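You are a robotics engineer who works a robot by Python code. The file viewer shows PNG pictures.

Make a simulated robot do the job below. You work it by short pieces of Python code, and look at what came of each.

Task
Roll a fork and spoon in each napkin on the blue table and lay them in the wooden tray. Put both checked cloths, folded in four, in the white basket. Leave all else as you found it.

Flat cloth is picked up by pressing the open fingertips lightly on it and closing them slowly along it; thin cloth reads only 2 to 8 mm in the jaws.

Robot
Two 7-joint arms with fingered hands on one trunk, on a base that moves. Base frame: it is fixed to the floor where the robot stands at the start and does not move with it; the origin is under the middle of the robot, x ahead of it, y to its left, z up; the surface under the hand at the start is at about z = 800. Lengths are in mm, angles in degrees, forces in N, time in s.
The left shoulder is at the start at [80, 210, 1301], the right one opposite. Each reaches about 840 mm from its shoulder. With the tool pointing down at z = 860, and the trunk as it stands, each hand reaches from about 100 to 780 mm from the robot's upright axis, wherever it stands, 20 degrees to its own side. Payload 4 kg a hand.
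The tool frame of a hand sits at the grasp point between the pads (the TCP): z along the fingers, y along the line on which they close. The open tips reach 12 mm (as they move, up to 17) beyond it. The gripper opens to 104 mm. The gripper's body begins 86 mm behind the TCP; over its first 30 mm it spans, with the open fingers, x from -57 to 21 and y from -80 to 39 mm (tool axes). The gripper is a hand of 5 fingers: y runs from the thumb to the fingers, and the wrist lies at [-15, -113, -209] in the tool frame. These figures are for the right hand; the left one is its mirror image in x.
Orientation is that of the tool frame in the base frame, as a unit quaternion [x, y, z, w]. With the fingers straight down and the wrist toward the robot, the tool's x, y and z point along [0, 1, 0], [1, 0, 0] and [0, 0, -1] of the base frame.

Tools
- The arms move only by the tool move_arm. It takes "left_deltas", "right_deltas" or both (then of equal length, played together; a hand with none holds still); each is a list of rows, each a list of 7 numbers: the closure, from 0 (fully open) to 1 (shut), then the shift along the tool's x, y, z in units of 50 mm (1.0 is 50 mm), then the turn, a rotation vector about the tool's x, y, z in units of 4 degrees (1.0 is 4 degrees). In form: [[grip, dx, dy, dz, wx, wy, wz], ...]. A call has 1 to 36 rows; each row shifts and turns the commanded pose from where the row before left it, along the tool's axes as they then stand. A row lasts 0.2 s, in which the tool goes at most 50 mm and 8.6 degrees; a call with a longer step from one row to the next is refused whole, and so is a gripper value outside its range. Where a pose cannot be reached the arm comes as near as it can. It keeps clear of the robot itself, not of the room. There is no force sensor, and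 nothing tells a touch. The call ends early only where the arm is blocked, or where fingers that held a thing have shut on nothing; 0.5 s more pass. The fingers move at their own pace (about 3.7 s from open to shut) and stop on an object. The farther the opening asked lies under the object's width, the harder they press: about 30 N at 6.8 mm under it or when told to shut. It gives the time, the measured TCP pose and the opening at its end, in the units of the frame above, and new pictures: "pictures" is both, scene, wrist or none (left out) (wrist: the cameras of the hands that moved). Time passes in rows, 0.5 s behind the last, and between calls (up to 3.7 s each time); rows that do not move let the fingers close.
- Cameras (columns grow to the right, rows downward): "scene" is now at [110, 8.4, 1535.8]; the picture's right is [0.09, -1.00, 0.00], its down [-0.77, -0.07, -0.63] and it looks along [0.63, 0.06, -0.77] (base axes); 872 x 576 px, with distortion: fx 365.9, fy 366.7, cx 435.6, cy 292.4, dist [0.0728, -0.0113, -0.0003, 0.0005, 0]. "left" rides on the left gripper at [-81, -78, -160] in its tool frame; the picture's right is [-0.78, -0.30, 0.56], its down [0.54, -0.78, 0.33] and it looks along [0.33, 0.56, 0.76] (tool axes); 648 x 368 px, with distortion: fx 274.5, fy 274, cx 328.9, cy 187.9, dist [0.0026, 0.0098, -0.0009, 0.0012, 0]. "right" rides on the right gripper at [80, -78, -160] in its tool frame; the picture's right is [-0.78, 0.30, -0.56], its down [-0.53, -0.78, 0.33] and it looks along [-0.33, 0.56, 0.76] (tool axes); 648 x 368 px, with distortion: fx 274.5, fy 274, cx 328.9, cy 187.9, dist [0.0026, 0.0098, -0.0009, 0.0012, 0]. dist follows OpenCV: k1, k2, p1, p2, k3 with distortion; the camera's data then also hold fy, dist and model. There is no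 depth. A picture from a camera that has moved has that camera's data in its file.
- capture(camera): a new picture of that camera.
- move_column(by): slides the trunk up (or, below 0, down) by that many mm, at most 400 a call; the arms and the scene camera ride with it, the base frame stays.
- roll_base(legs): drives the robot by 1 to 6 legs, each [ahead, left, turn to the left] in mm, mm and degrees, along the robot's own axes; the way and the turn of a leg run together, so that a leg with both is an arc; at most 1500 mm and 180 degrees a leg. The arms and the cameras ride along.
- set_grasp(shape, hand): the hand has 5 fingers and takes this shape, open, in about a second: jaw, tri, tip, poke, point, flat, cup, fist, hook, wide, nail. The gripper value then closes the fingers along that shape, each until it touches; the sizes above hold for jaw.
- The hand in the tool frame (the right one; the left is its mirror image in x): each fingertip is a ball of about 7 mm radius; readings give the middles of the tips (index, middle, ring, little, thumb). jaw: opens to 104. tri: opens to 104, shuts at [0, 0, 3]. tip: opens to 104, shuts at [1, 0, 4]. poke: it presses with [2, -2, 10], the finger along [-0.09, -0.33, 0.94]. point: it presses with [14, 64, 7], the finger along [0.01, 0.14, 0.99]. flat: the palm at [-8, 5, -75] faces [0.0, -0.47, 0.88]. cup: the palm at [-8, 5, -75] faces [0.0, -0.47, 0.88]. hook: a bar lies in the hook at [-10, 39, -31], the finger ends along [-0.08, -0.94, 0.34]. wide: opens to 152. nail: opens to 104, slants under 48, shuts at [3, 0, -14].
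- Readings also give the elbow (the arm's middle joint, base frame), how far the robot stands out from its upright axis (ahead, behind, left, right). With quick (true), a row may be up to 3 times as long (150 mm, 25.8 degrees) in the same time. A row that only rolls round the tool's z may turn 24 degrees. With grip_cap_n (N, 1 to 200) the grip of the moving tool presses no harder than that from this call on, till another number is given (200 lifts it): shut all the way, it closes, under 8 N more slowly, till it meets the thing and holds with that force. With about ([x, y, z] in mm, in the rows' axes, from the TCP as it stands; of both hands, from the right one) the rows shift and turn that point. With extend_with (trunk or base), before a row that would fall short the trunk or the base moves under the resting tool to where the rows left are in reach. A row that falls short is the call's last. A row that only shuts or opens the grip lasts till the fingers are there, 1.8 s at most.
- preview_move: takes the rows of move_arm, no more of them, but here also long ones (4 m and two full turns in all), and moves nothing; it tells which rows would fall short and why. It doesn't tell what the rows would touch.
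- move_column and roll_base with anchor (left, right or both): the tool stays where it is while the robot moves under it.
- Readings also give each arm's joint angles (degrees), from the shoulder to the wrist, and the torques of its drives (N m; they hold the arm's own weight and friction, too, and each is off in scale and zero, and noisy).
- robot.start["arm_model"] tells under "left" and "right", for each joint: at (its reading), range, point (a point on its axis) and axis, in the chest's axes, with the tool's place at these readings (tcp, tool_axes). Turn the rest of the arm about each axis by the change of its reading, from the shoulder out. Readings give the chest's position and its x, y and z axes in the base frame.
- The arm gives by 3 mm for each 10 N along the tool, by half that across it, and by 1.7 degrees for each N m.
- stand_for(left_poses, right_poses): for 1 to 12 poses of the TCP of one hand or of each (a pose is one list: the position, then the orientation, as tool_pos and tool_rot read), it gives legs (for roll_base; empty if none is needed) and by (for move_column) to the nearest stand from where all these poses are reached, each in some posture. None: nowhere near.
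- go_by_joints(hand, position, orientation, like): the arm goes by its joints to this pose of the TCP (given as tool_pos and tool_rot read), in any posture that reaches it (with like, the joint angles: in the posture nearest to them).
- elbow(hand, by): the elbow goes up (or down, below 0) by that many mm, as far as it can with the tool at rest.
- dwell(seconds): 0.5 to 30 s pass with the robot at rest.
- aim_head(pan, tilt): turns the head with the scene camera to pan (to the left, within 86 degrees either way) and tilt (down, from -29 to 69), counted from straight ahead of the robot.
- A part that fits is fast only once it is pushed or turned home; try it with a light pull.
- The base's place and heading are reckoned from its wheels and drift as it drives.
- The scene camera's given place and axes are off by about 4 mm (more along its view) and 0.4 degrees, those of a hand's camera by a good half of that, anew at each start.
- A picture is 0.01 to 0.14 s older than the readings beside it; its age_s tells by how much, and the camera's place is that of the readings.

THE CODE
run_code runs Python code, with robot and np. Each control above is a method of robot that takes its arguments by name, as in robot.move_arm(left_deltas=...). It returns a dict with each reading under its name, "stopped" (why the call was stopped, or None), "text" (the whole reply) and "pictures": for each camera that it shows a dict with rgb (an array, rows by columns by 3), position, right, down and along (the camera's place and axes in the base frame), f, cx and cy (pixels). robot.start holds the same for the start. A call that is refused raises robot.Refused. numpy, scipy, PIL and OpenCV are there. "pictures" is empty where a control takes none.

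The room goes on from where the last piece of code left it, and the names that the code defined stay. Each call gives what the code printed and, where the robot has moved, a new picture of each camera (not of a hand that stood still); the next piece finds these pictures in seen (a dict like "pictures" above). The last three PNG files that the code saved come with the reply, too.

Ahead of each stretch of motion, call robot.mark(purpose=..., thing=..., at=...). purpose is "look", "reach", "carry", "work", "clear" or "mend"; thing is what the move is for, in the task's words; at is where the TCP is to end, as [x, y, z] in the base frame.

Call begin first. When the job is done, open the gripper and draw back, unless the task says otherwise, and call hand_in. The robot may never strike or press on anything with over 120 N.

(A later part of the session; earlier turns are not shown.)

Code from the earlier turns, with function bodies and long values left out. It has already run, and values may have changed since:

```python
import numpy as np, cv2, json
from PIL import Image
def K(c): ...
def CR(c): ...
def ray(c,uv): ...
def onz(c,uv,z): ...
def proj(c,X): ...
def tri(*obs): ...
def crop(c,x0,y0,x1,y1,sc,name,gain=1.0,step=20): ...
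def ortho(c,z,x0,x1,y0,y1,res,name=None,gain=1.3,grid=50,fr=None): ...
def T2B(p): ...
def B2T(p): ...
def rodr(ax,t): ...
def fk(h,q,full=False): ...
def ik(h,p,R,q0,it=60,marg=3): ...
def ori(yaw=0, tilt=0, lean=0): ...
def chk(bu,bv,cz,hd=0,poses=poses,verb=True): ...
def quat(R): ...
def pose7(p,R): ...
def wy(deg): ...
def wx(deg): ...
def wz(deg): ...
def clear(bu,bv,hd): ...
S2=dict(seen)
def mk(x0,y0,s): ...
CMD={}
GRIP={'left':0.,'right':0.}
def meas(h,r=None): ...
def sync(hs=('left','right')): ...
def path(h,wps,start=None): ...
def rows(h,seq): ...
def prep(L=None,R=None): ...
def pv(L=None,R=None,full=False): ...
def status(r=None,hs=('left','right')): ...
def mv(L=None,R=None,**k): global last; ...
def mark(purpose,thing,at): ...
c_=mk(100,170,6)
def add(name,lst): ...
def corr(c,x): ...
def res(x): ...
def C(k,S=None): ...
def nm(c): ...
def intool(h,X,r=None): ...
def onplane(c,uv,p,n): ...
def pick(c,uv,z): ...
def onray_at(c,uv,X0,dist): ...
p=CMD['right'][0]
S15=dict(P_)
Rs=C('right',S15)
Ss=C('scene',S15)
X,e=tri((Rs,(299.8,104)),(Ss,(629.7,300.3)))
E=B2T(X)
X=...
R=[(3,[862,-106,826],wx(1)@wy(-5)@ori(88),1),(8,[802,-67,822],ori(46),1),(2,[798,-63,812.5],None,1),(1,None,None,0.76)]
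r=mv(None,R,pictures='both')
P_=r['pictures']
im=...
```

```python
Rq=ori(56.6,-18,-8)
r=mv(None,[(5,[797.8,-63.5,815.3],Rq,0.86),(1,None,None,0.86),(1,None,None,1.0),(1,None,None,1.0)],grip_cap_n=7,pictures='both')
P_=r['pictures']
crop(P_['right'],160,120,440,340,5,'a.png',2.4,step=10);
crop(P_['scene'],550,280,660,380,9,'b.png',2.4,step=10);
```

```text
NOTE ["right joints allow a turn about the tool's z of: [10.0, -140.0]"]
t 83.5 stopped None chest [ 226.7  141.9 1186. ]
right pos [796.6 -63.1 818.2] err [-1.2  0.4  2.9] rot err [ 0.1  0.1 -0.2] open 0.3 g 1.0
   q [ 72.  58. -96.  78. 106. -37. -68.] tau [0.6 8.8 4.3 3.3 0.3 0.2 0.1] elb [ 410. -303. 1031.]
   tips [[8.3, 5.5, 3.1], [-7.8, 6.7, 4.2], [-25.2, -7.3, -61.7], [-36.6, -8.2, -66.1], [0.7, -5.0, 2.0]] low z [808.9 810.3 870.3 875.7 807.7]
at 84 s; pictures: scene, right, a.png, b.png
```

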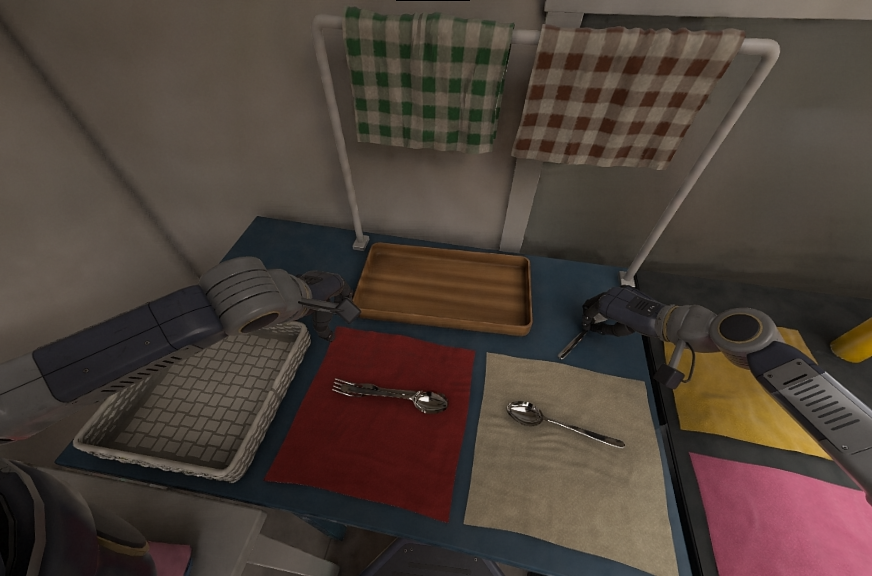

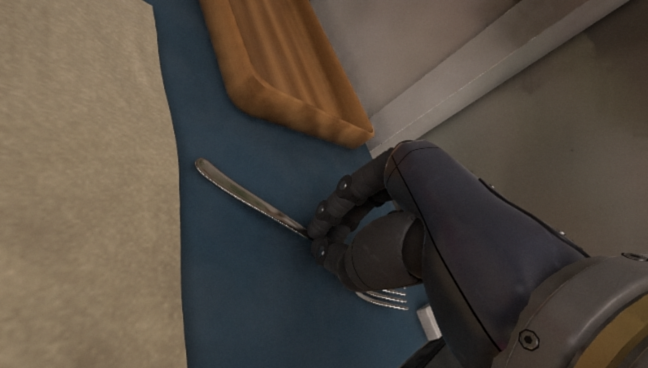

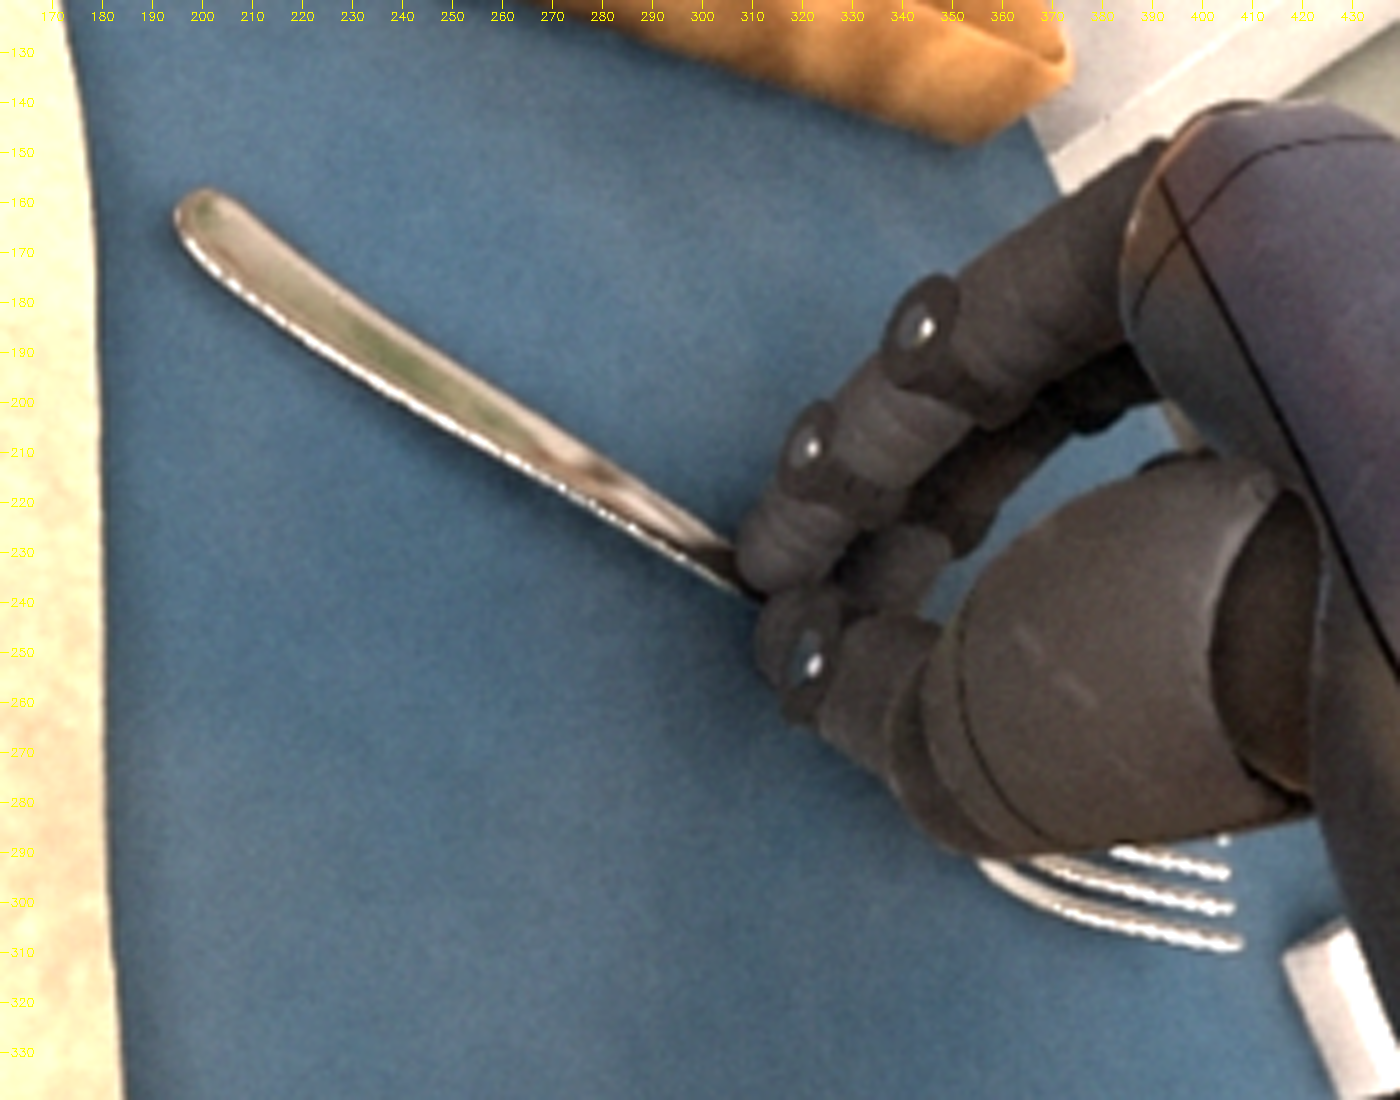

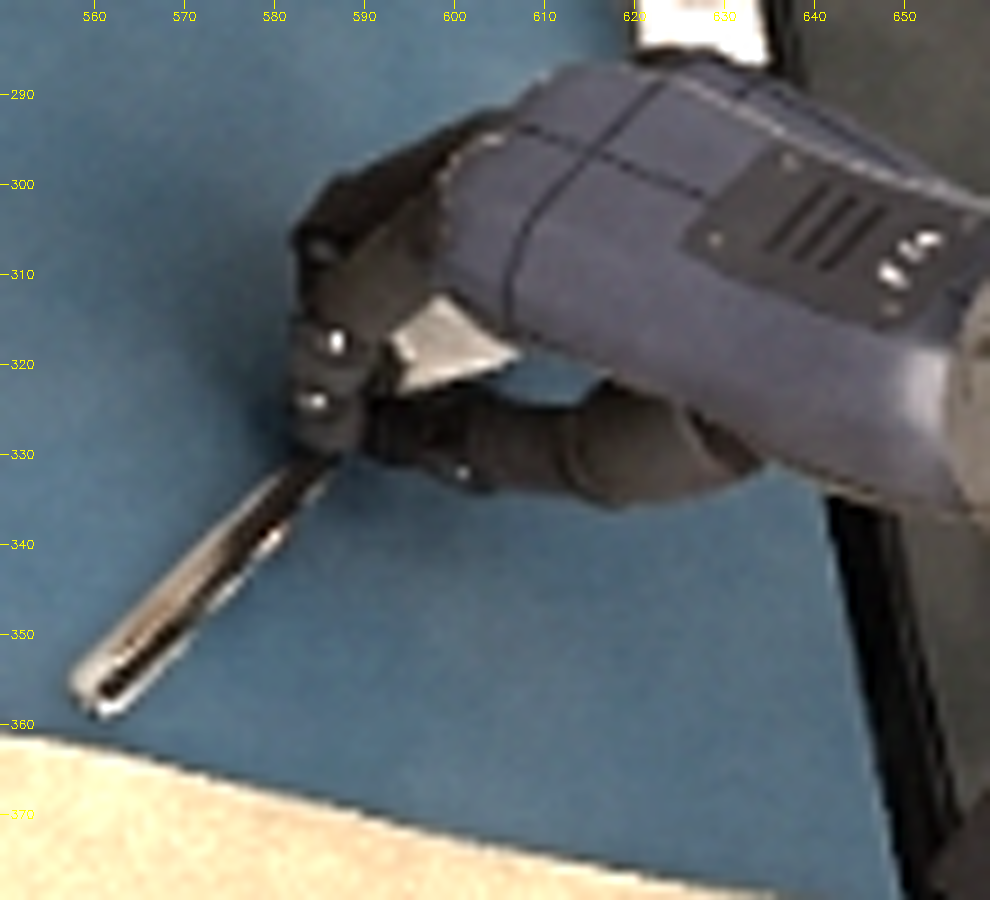

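```python
S16=dict(P_);Rs=C('right',S16);Ss=C('scene',S16);ar=mk(160,120,5);bs=mk(550,280,9)
X,e=tri((Rs,ar(183,197)),(Ss,bs(80,708)));print('end',B2T(X),e)
E=pick(Rs,ar(183,197),806);print(E,pick(Ss,bs(80,708),806))
N=pick(Ss,bs(385,365),811);print('neck',N)
for q in [(1243,943),(1235,908),(1230,873),(1226,839)]:
    print([pick(Rs,ar(*q),z) for z in (816,820,824)],[round(np.linalg.norm(pick(Rs,ar(*q),z)-E)) for z in (816,820,824)])
# same tips from the start views
for S,k,q in ((S2,'right',c_(1188,318)),): print(B2T(tri((C('right',S2),c_(1188,318)),(C('scene',S2),mk(220,225,4)(1547,176)))[0]))
ax=(pick(Rs,ar(1232,890),820)-E);ax[2]=0;ax/=np.linalg.norm(ax);nn=np.array([-ax[1],ax[0],0]);print(ax,np.degrees(np.arctan2(ax[0],-ax[1])))
for q,off in [((1243,943),10.3),((1150,930),11),((1100,920),11.3),((1050,903),11.6),((990,872),12)]:
    X=onplane(Rs,ar(*q),E-nn*off,nn);print(X,round((X-E)@ax))
```

```text
end [720.4  -2.4 802.5] [0.8, 0.8]
[719.2  -4.8 806. ] [717.3  -1.4 806. ]
neck [815.6 -67.3 811. ]
[array([ 879.9, -126.1,  816. ]), array([ 872. , -125.4,  820. ]), array([ 864. , -124.8,  824. ])] [202, 195, 189]
[array([ 882.2, -120.8,  816. ]), array([ 874.2, -120.3,  820. ]), array([ 866.2, -119.8,  824. ])] [200, 194, 187]
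[array([ 885.7, -115.4,  816. ]), array([ 877.5, -115.1,  820. ]), array([ 869.4, -114.8,  824. ])] [200, 193, 187]
[array([ 889.5, -110.1,  816. ]), array([ 881.2, -110. ,  820. ]), array([ 873. , -109.8,  824. ])] [200, 194, 187]
[ 960.3 -103.7  818.5]
[ 0.8 -0.6  0. ] 54.22159732171481
[ 868.6 -125.1  821.7] 191
[ 858.3 -118.6  812.4] 179
[ 852.3 -114.6  807.8] 172
[ 844.9 -109.7  804.7] 163
[ 834.2 -102.5  803.2] 150
at 84 s; pictures: none, as the robot has not moved
```

```python
mark("mend","fork: take it by its head with the nail pinch",[832,-85,794])
r=mv(None,[(2,[797,-63,824],None,0.85),(5,[829,-82,850],ori(55),0.7)])
r=robot.set_grasp(shape='nail',hand='right');last=r;GRIP['right']=0.
P_={k:robot.capture(camera=k)['pictures'][k] for k in ('right','scene')}
im=np.hstack([ortho(C('right',P_),806,700,900,-160,40,0.25,None,gain=2,grid=10,fr=T2B),ortho(C('scene',P_),806,700,900,-160,40,0.25,None,gain=2,grid=10,fr=T2B)]);Image.fromarray(im).save('a.png')
```

```text
NOTE ["right joints allow a turn about the tool's z of: [20.0, -60.0]"]
t 85.4 stopped None chest [ 227.5  141.7 1185.9]
right pos [828.1 -81.5 851. ] err [-0.9  0.5  1. ] rot err [ 0.3 -0.1  0. ] open 32.7 g 0.7
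   q [ 55.  76. -96.  66. 108. -51. -49.] tau [ 0.8 11.6  6.   2.   0.6  0.5  0.1] elb [ 499. -294. 1116.]
   tips [[8.9, 22.6, 3.5], [-8.5, 23.1, 4.5], [-23.5, -7.5, -55.8], [-35.7, -8.2, -62.0], [0.8, -23.2, 2.9]] low z [840.6 839.6 899.7 905.9 841. ]
at 87 s; pictures: scene, right, a.png
```

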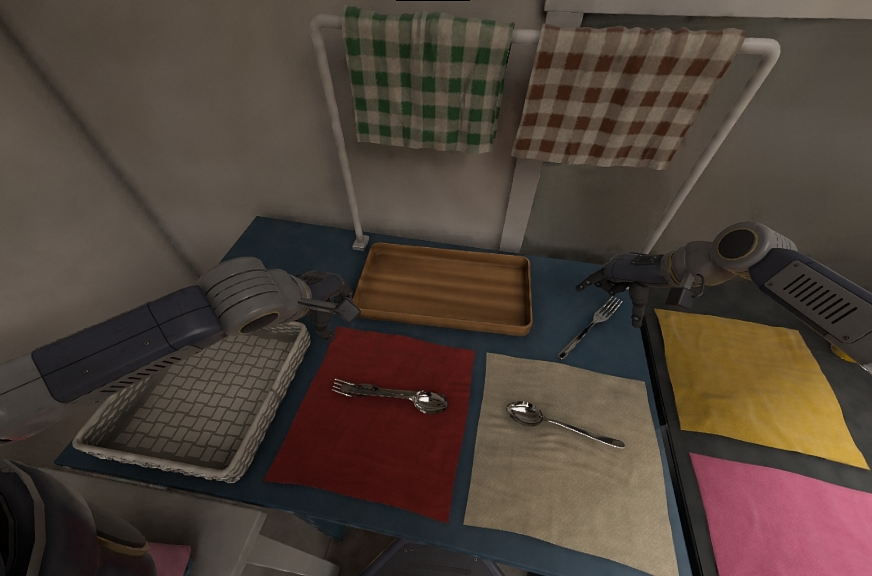

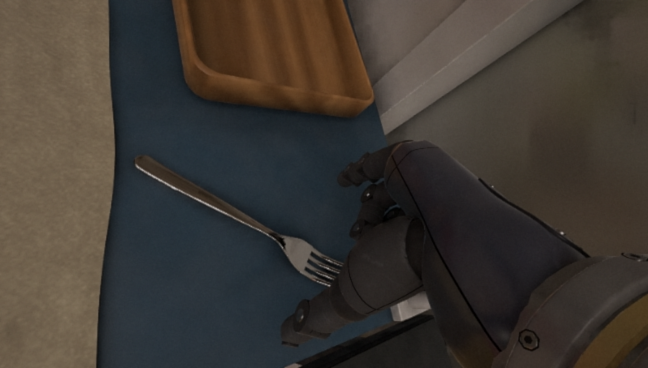

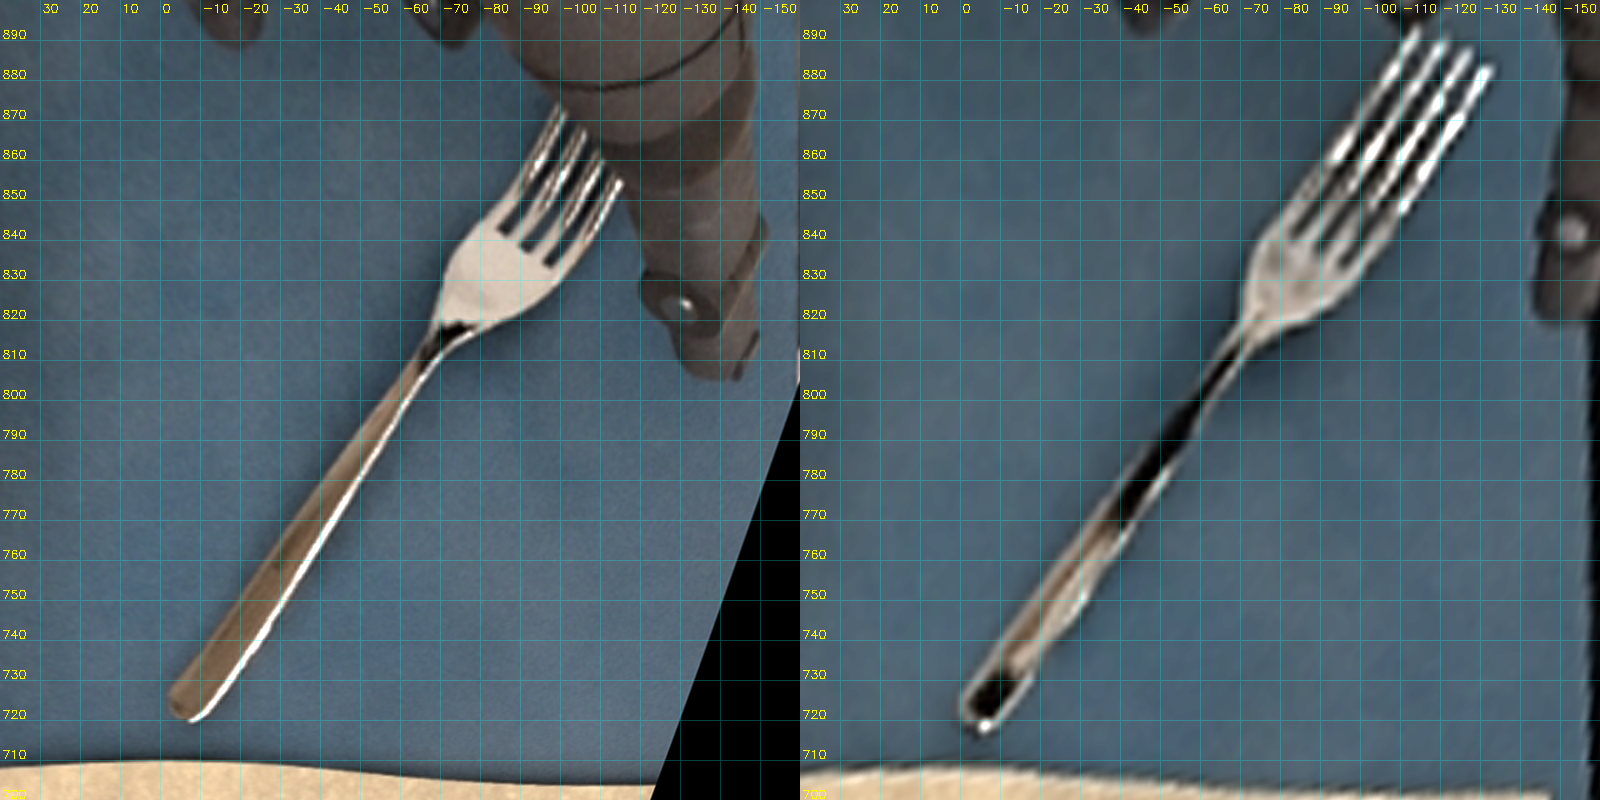

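```python
r=mv(None,[(11,[836,-88,826],ori(54),0.67)],grip_cap_n=6)
```

```text
NOTE ["right joints allow a turn about the tool's z of: [20.0, -50.0]"]
t 91.8 stopped None chest [ 227.6  141.8 1185.9]
right pos [835.2 -87.8 826.6] err [-0.8  0.2  0.6] rot err [-0.2  0.  -0. ] open 35.4 g 0.67
   q [ 54.  73. -96.  62. 107. -50. -52.] tau [ 0.4 12.   5.3  2.4  0.6  0.4  0.1] elb [ 502. -287. 1102.]
   tips [[1.4, 23.7, -14.5], [-8.4, -4.4, -47.1], [-24.4, -7.0, -55.2], [-35.7, -8.2, -62.0], [1.7, -26.2, -14.6]] low z [834.  866.7 874.9 881.7 834.3]
at 92 s; pictures: scene, right
```

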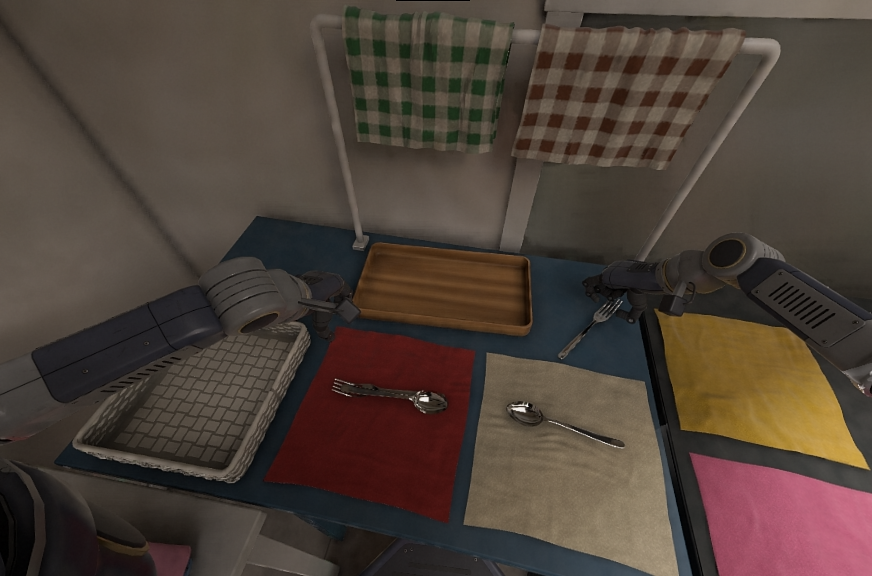

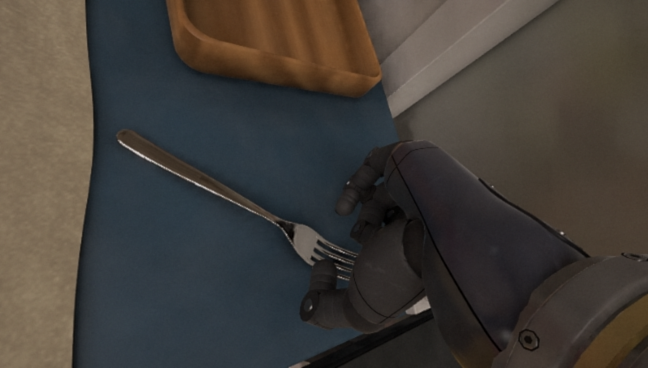

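```python
r=mv(None,[(2,[836.5,-87.5,802],None,0.67),(2,[836.5,-87.5,792],None,0.67)])
r=mv(None,[(1,None,None,1.0),(1,None,None,1.0)],grip_cap_n=6,pictures='both')
P_=r['pictures']
crop(P_['right'],120,100,440,350,4.5,'a.png',2.4,step=10);
crop(P_['scene'],550,270,660,370,9,'b.png',2.4,step=10);
```

```text
NOTE ["right joints allow a turn about the tool's z of: [20.0, -50.0]"]
t 93.1 stopped None chest [ 227.6  141.8 1185.4]
right pos [836.  -87.  793.1] err [-0.5  0.5  1.1] rot err [-0.2  0.  -0. ] open 35.6 g 0.67
   q [ 52.  70. -97.  58. 107. -48. -55.] tau [ 0.2 11.6  4.7  2.9  0.5  0.4  0.1] elb [ 504. -279. 1085.]
   tips [[1.4, 23.7, -14.5], [-8.4, -4.4, -47.1], [-24.4, -7.0, -55.2], [-37.2, -8.4, -62.1], [1.0, -24.7, -14.9]] low z [800.5 833.2 841.4 848.3 801.1]
NOTE ["right joints allow a turn about the tool's z of: [20.0, -50.0]"]
t 94.8 stopped None chest [ 227.2  141.8 1185.5]
right pos [835.6 -87.3 793.9] err [-0.9  0.2  1.9] rot err [-0.2  0.  -0. ] open 18.6 g 1.0
   q [ 52.  70. -97.  58. 107. -48. -55.] tau [ 0.5 10.8  4.8  1.9  0.5  0.3  0. ] elb [ 504. -279. 1085.]
   tips [[2.8, 15.9, -14.0], [-9.1, -3.7, -53.1], [-24.4, -6.8, -59.6], [-36.0, -8.4, -66.0], [2.9, -16.7, -15.5]] low z [800.8 840.  846.6 853.  802.5]
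at 95 s; pictures: scene, right, a.png, b.png
```

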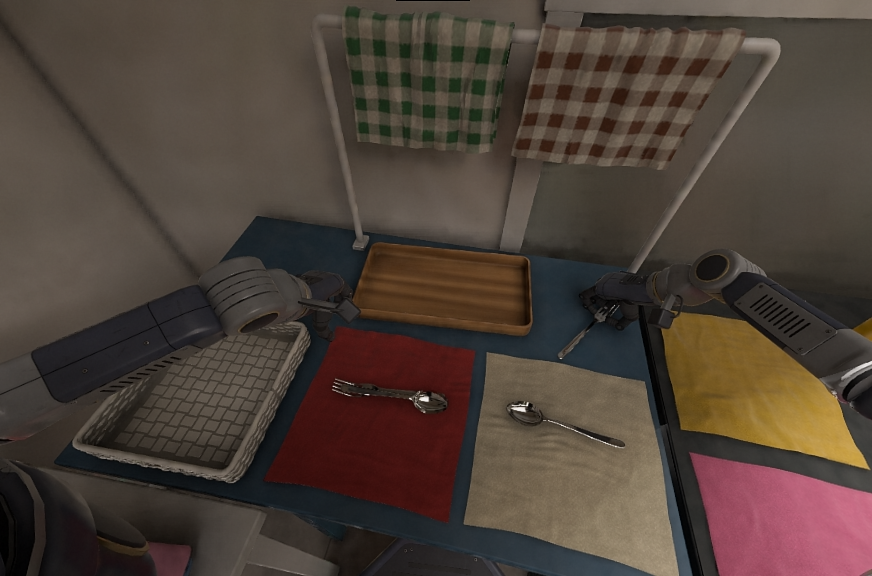

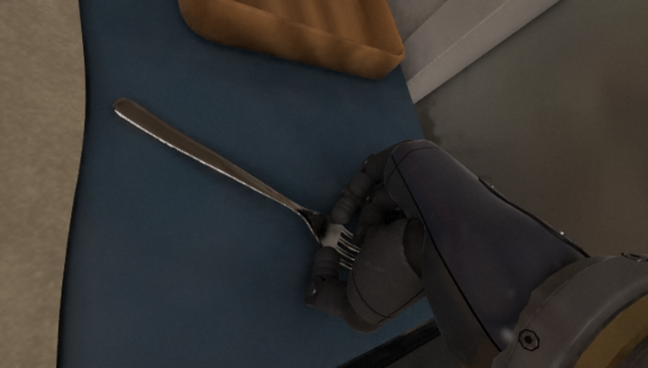

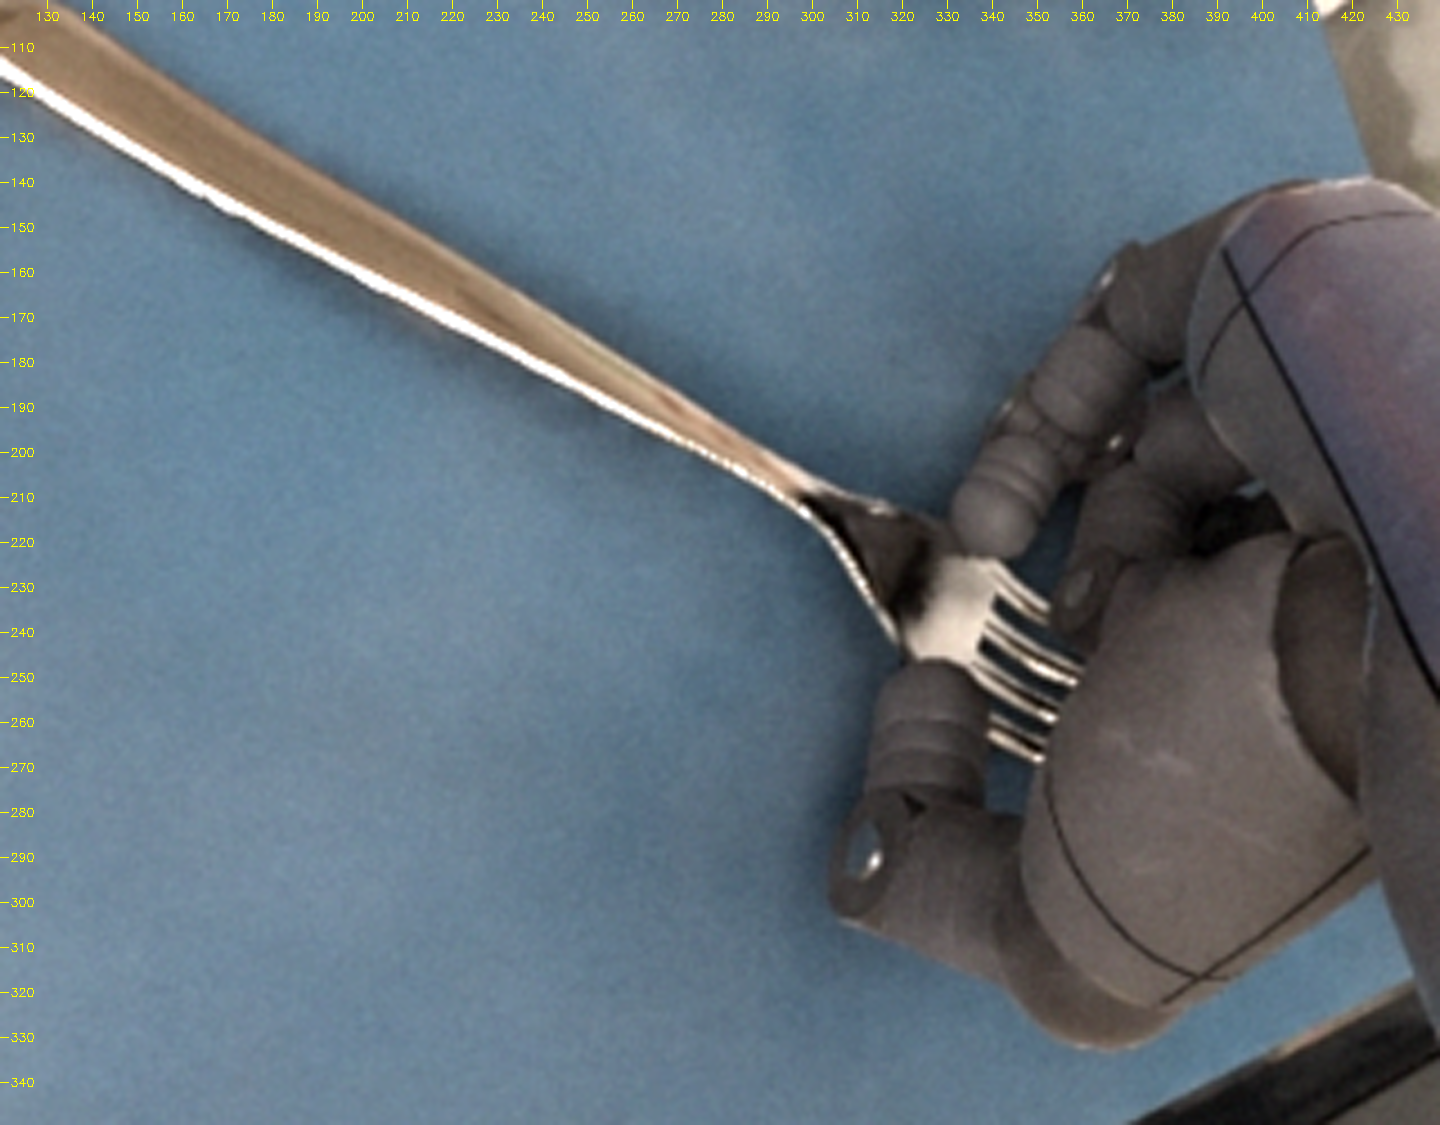

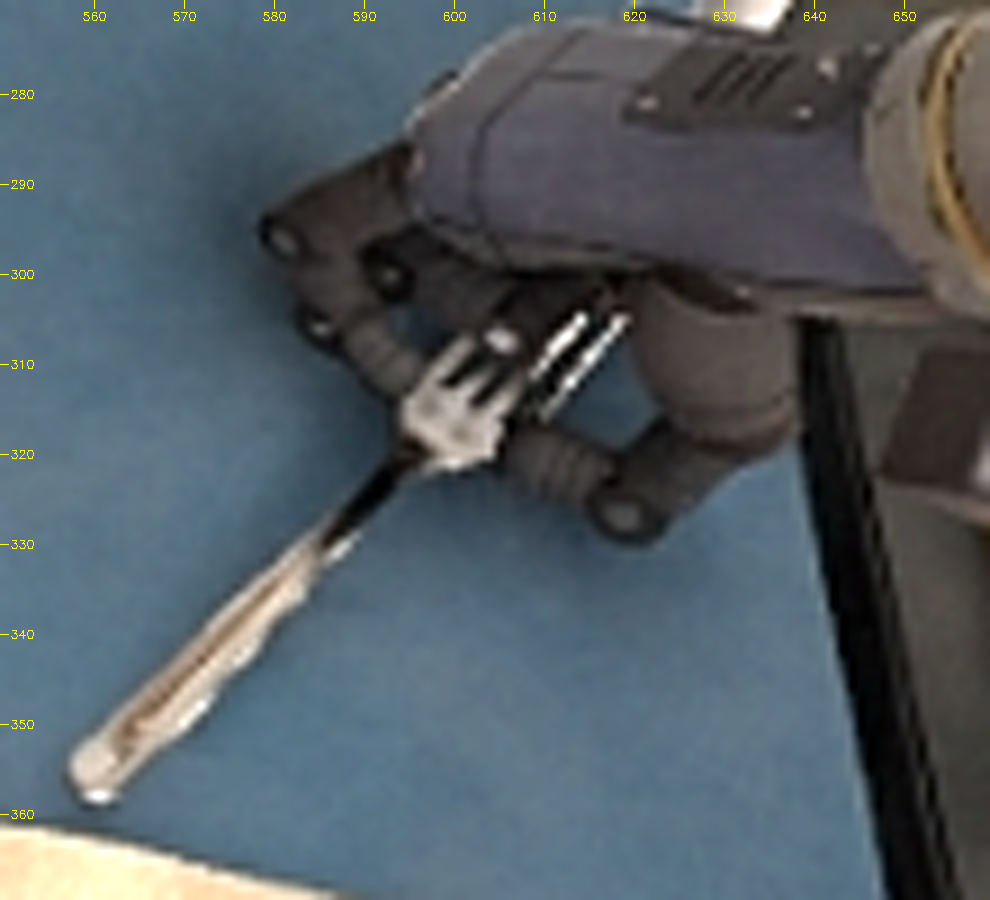

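```python
p=CMD['right'][0]
mark("carry","fork to the beige napkin",[836,-87,826])
r=mv(None,[(p+[0,0,z],CMD['right'][1],1.0) for z in (6,14,22,30)],pictures='both')
P_=r['pictures']
crop(P_['right'],120,100,440,350,4.5,'a.png',2.4,step=10);
crop(P_['scene'],550,260,660,370,9,'b.png',2.4,step=10);
```

```text
NOTE ["right joints allow a turn about the tool's z of: [20.0, -50.0]"]
t 96.0 stopped None chest [ 227.6  141.8 1185.8]
right pos [836.2 -87.3 823.1] err [-0.3  0.2  1.1] rot err [-0.2  0.  -0. ] open 17.6 g 1.0
   q [ 53.  74. -98.  61. 108. -49. -52.] tau [ 0.7 12.2  5.4  2.2  0.7  0.4  0. ] elb [ 504. -287. 1104.]
   tips [[2.8, 15.3, -13.7], [-9.0, -2.7, -56.1], [-25.1, -4.6, -63.0], [-36.8, -5.4, -68.9], [2.9, -16.7, -15.5]] low z [829.7 872.2 879.2 885.1 831.7]
at 96 s; pictures: scene, right, a.png, b.png
```

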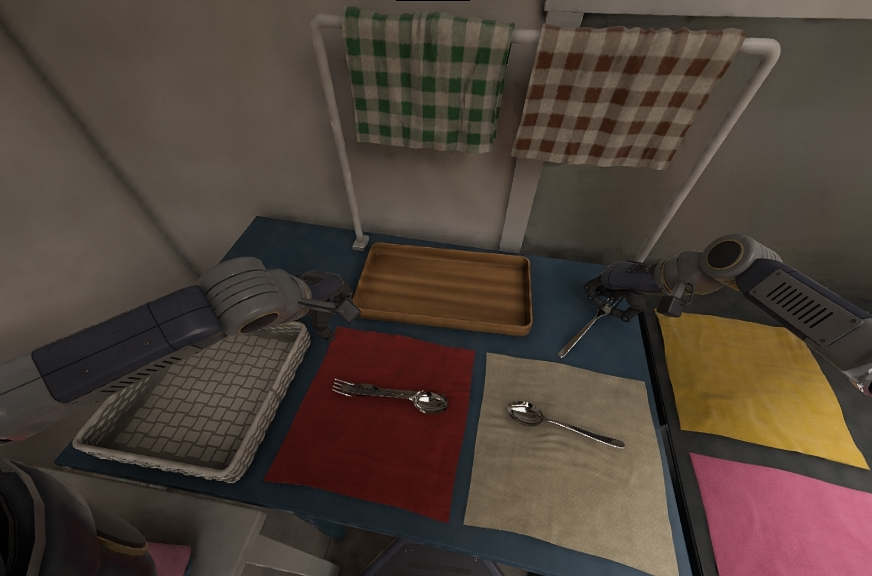

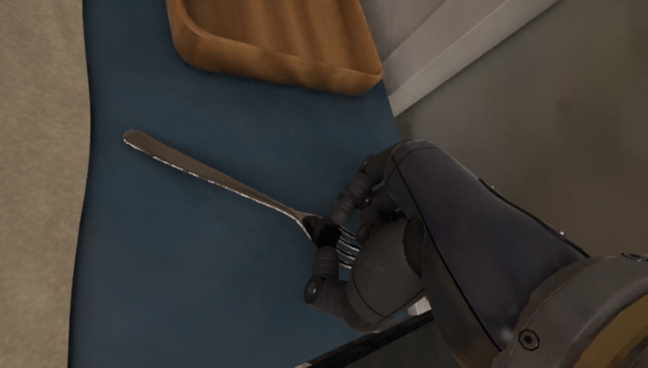

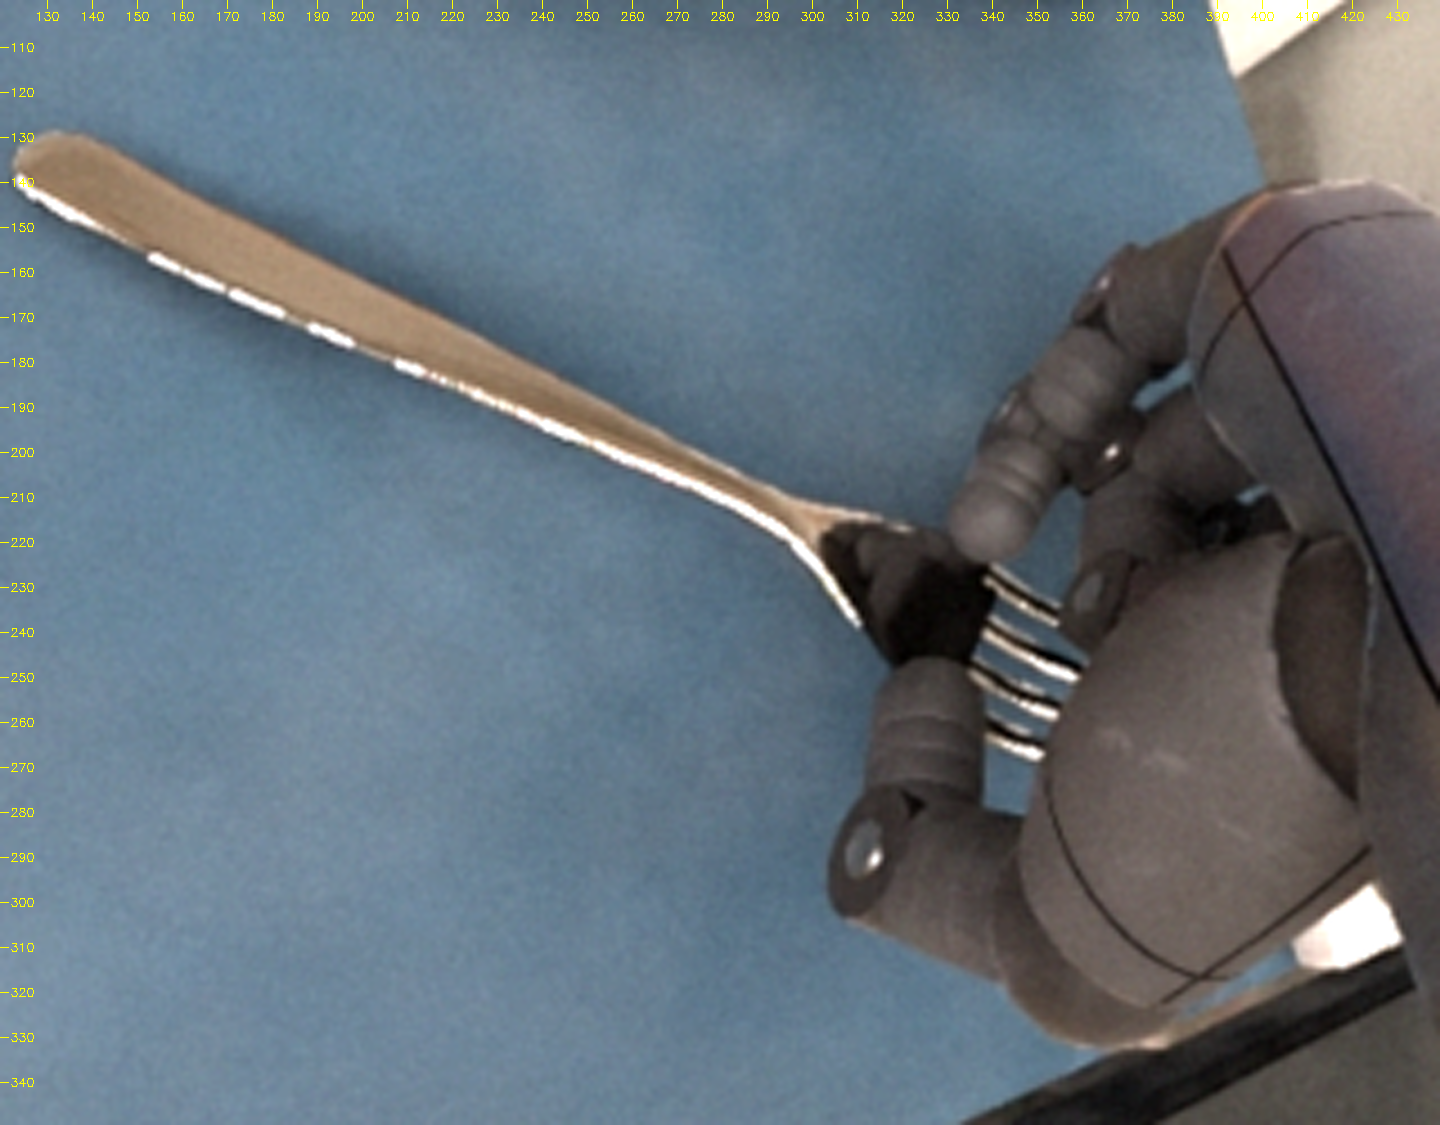

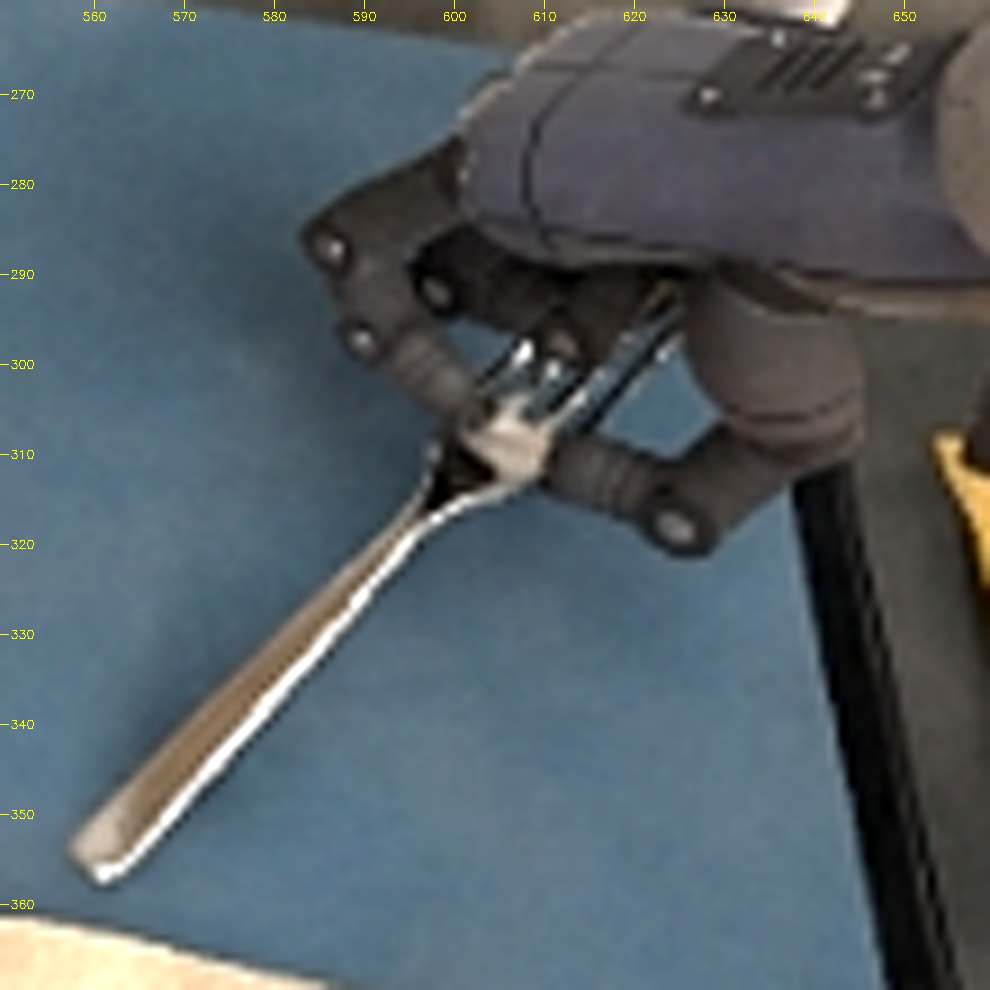

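```python
p=CMD['right'][0]
r=mv(None,[(p+[-0.2*z,0.14*z,z],CMD['right'][1],1.0) for z in (7,16,26,36,46,56,64)],pictures='both')
P_=r['pictures']
crop(P_['right'],120,100,440,350,4.5,'a.png',2.4,step=10);
crop(P_['scene'],550,240,680,370,8,'b.png',2.4,step=10);
```

```text
NOTE ["right joints allow a turn about the tool's z of: [20.0, -80.0]"]
t 97.9 stopped None chest [ 227.6  141.8 1185.1]
right pos [823.7 -78.2 886.5] err [-0.   0.4  0.5] rot err [-0.2  0.  -0. ] open 17.0 g 1.0
   q [ 56.  81. -96.  71. 108. -52. -44.] tau [ 0.2 12.1  6.2  1.4  0.6  0.4  0.1] elb [ 497. -302. 1142.]
   tips [[2.8, 15.3, -13.7], [-9.0, -2.7, -56.1], [-25.1, -4.6, -63.0], [-36.8, -5.4, -68.9], [3.5, -17.6, -14.0]] low z [893.1 935.6 942.6 948.5 893.6]
at 98 s; pictures: scene, right, a.png, b.png
```

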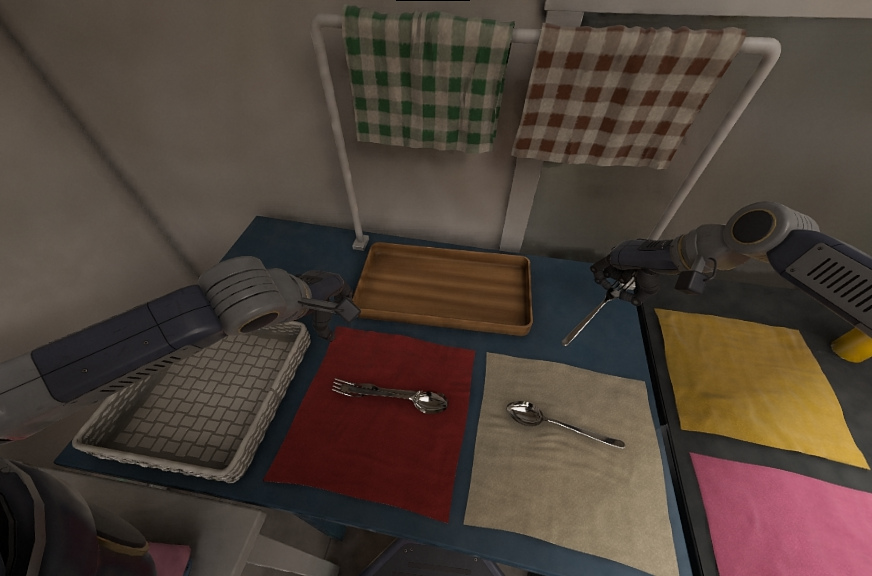

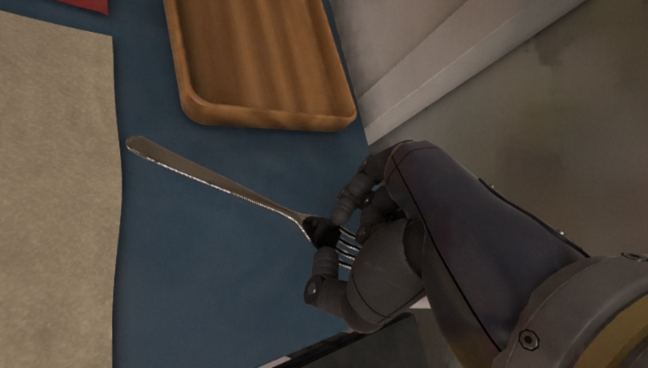

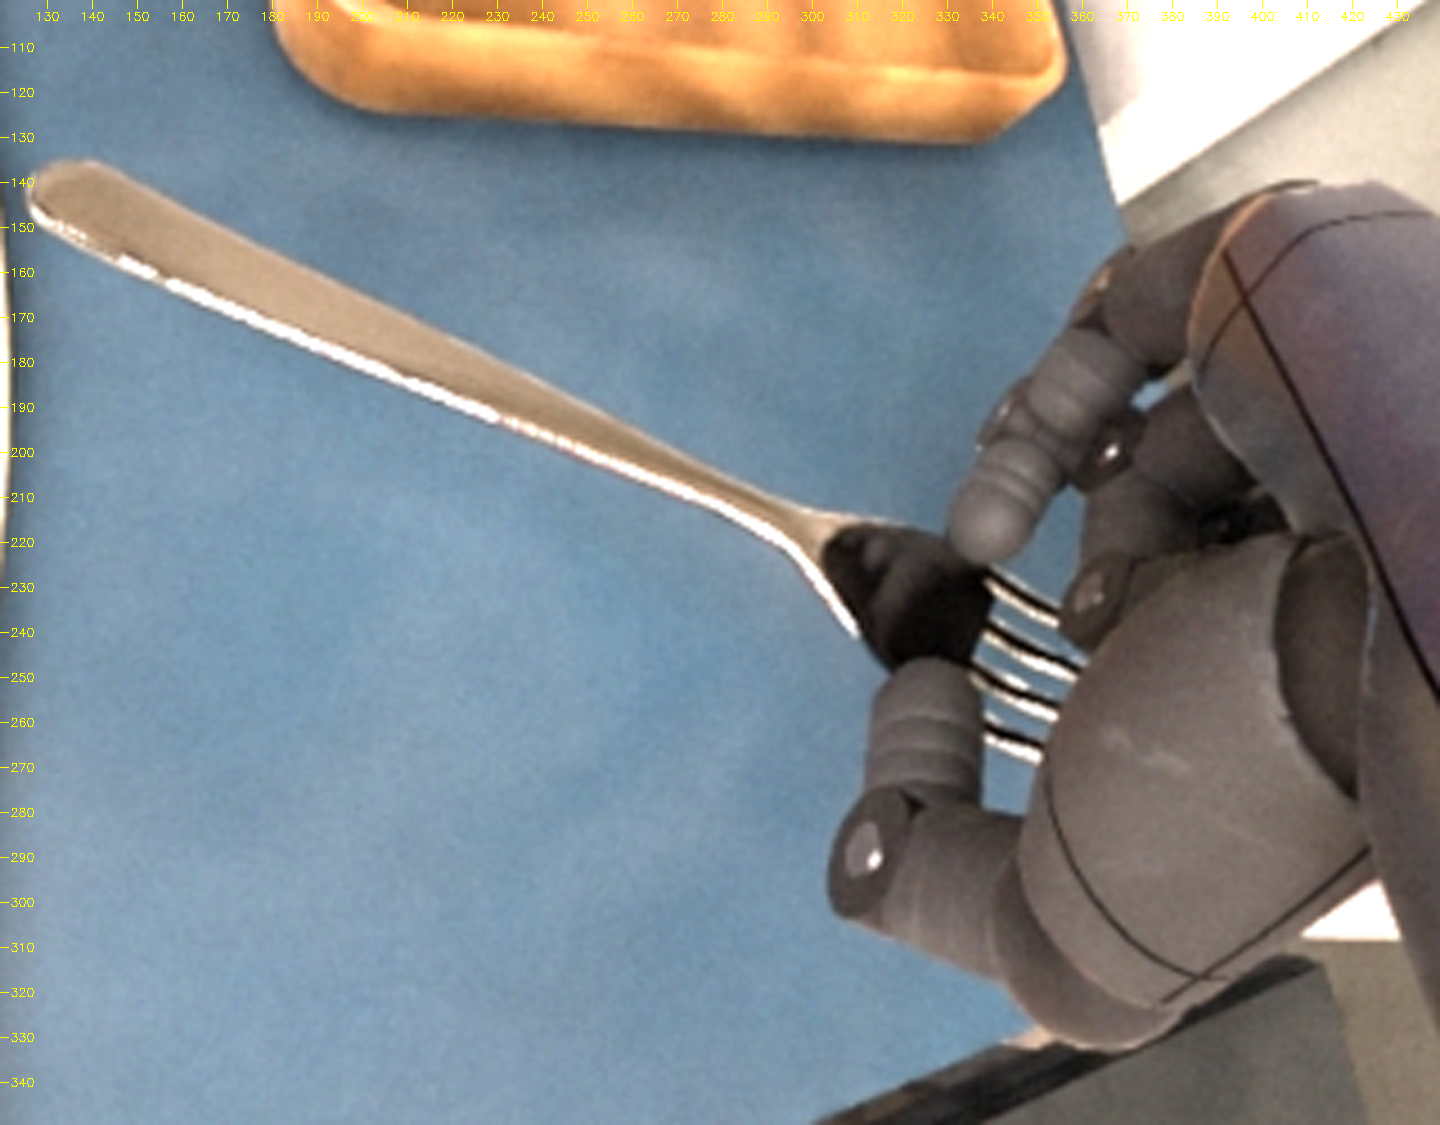

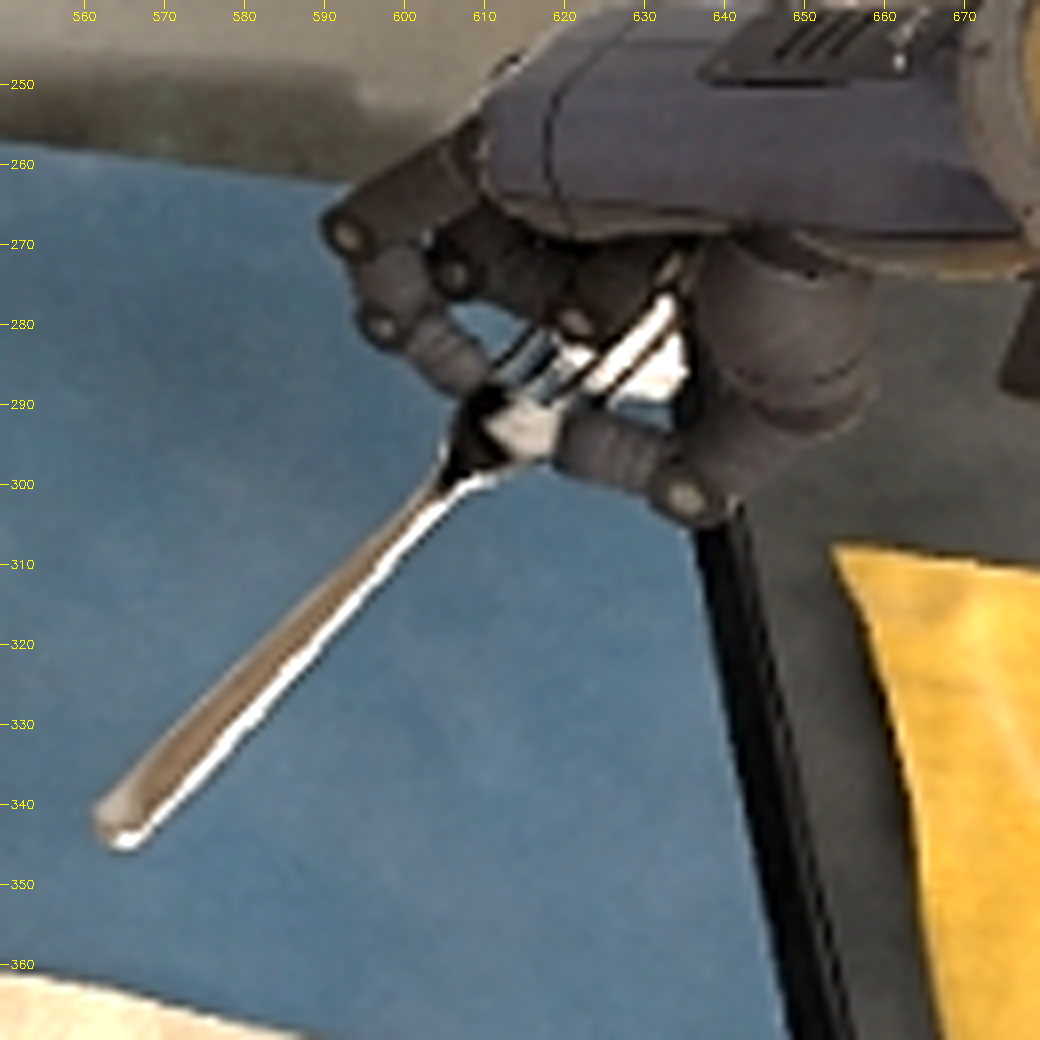

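```python
mark("carry","fork to the beige napkin",[591,-51,803])
R=[(11,[598,-52,868],ori(-4,0,8),1),(5,[591.5,-51,812],ori(-4,0,4),1),(2,[591.5,-51,803],ori(-4,0,2),1)]
r=mv(None,R,pictures='both')
```

```text
NOTE ["right joints allow a turn about the tool's z of: [110.0, -70.0]"]
t 102.6 stopped None chest [ 226.5  141.9 1185.7]
right pos [590.8 -51.3 803.2] err [-0.7 -0.3  0.2] rot err [0.1 0.3 0.2] open 17.3 g 1.0
   q [  91.   60. -133.  127.    5.  -64.   74.] tau [ 1.   6.   2.9  4.7 -0.6  0.1  0. ] elb [ 331. -327. 1049.]
   tips [[3.2, 16.1, -13.0], [-9.0, -2.7, -56.1], [-25.1, -4.6, -63.0], [-36.8, -5.4, -68.9], [2.2, -17.0, -14.4]] low z [809.2 852.  858.3 863.8 810.8]
at 103 s; pictures: scene, right
```

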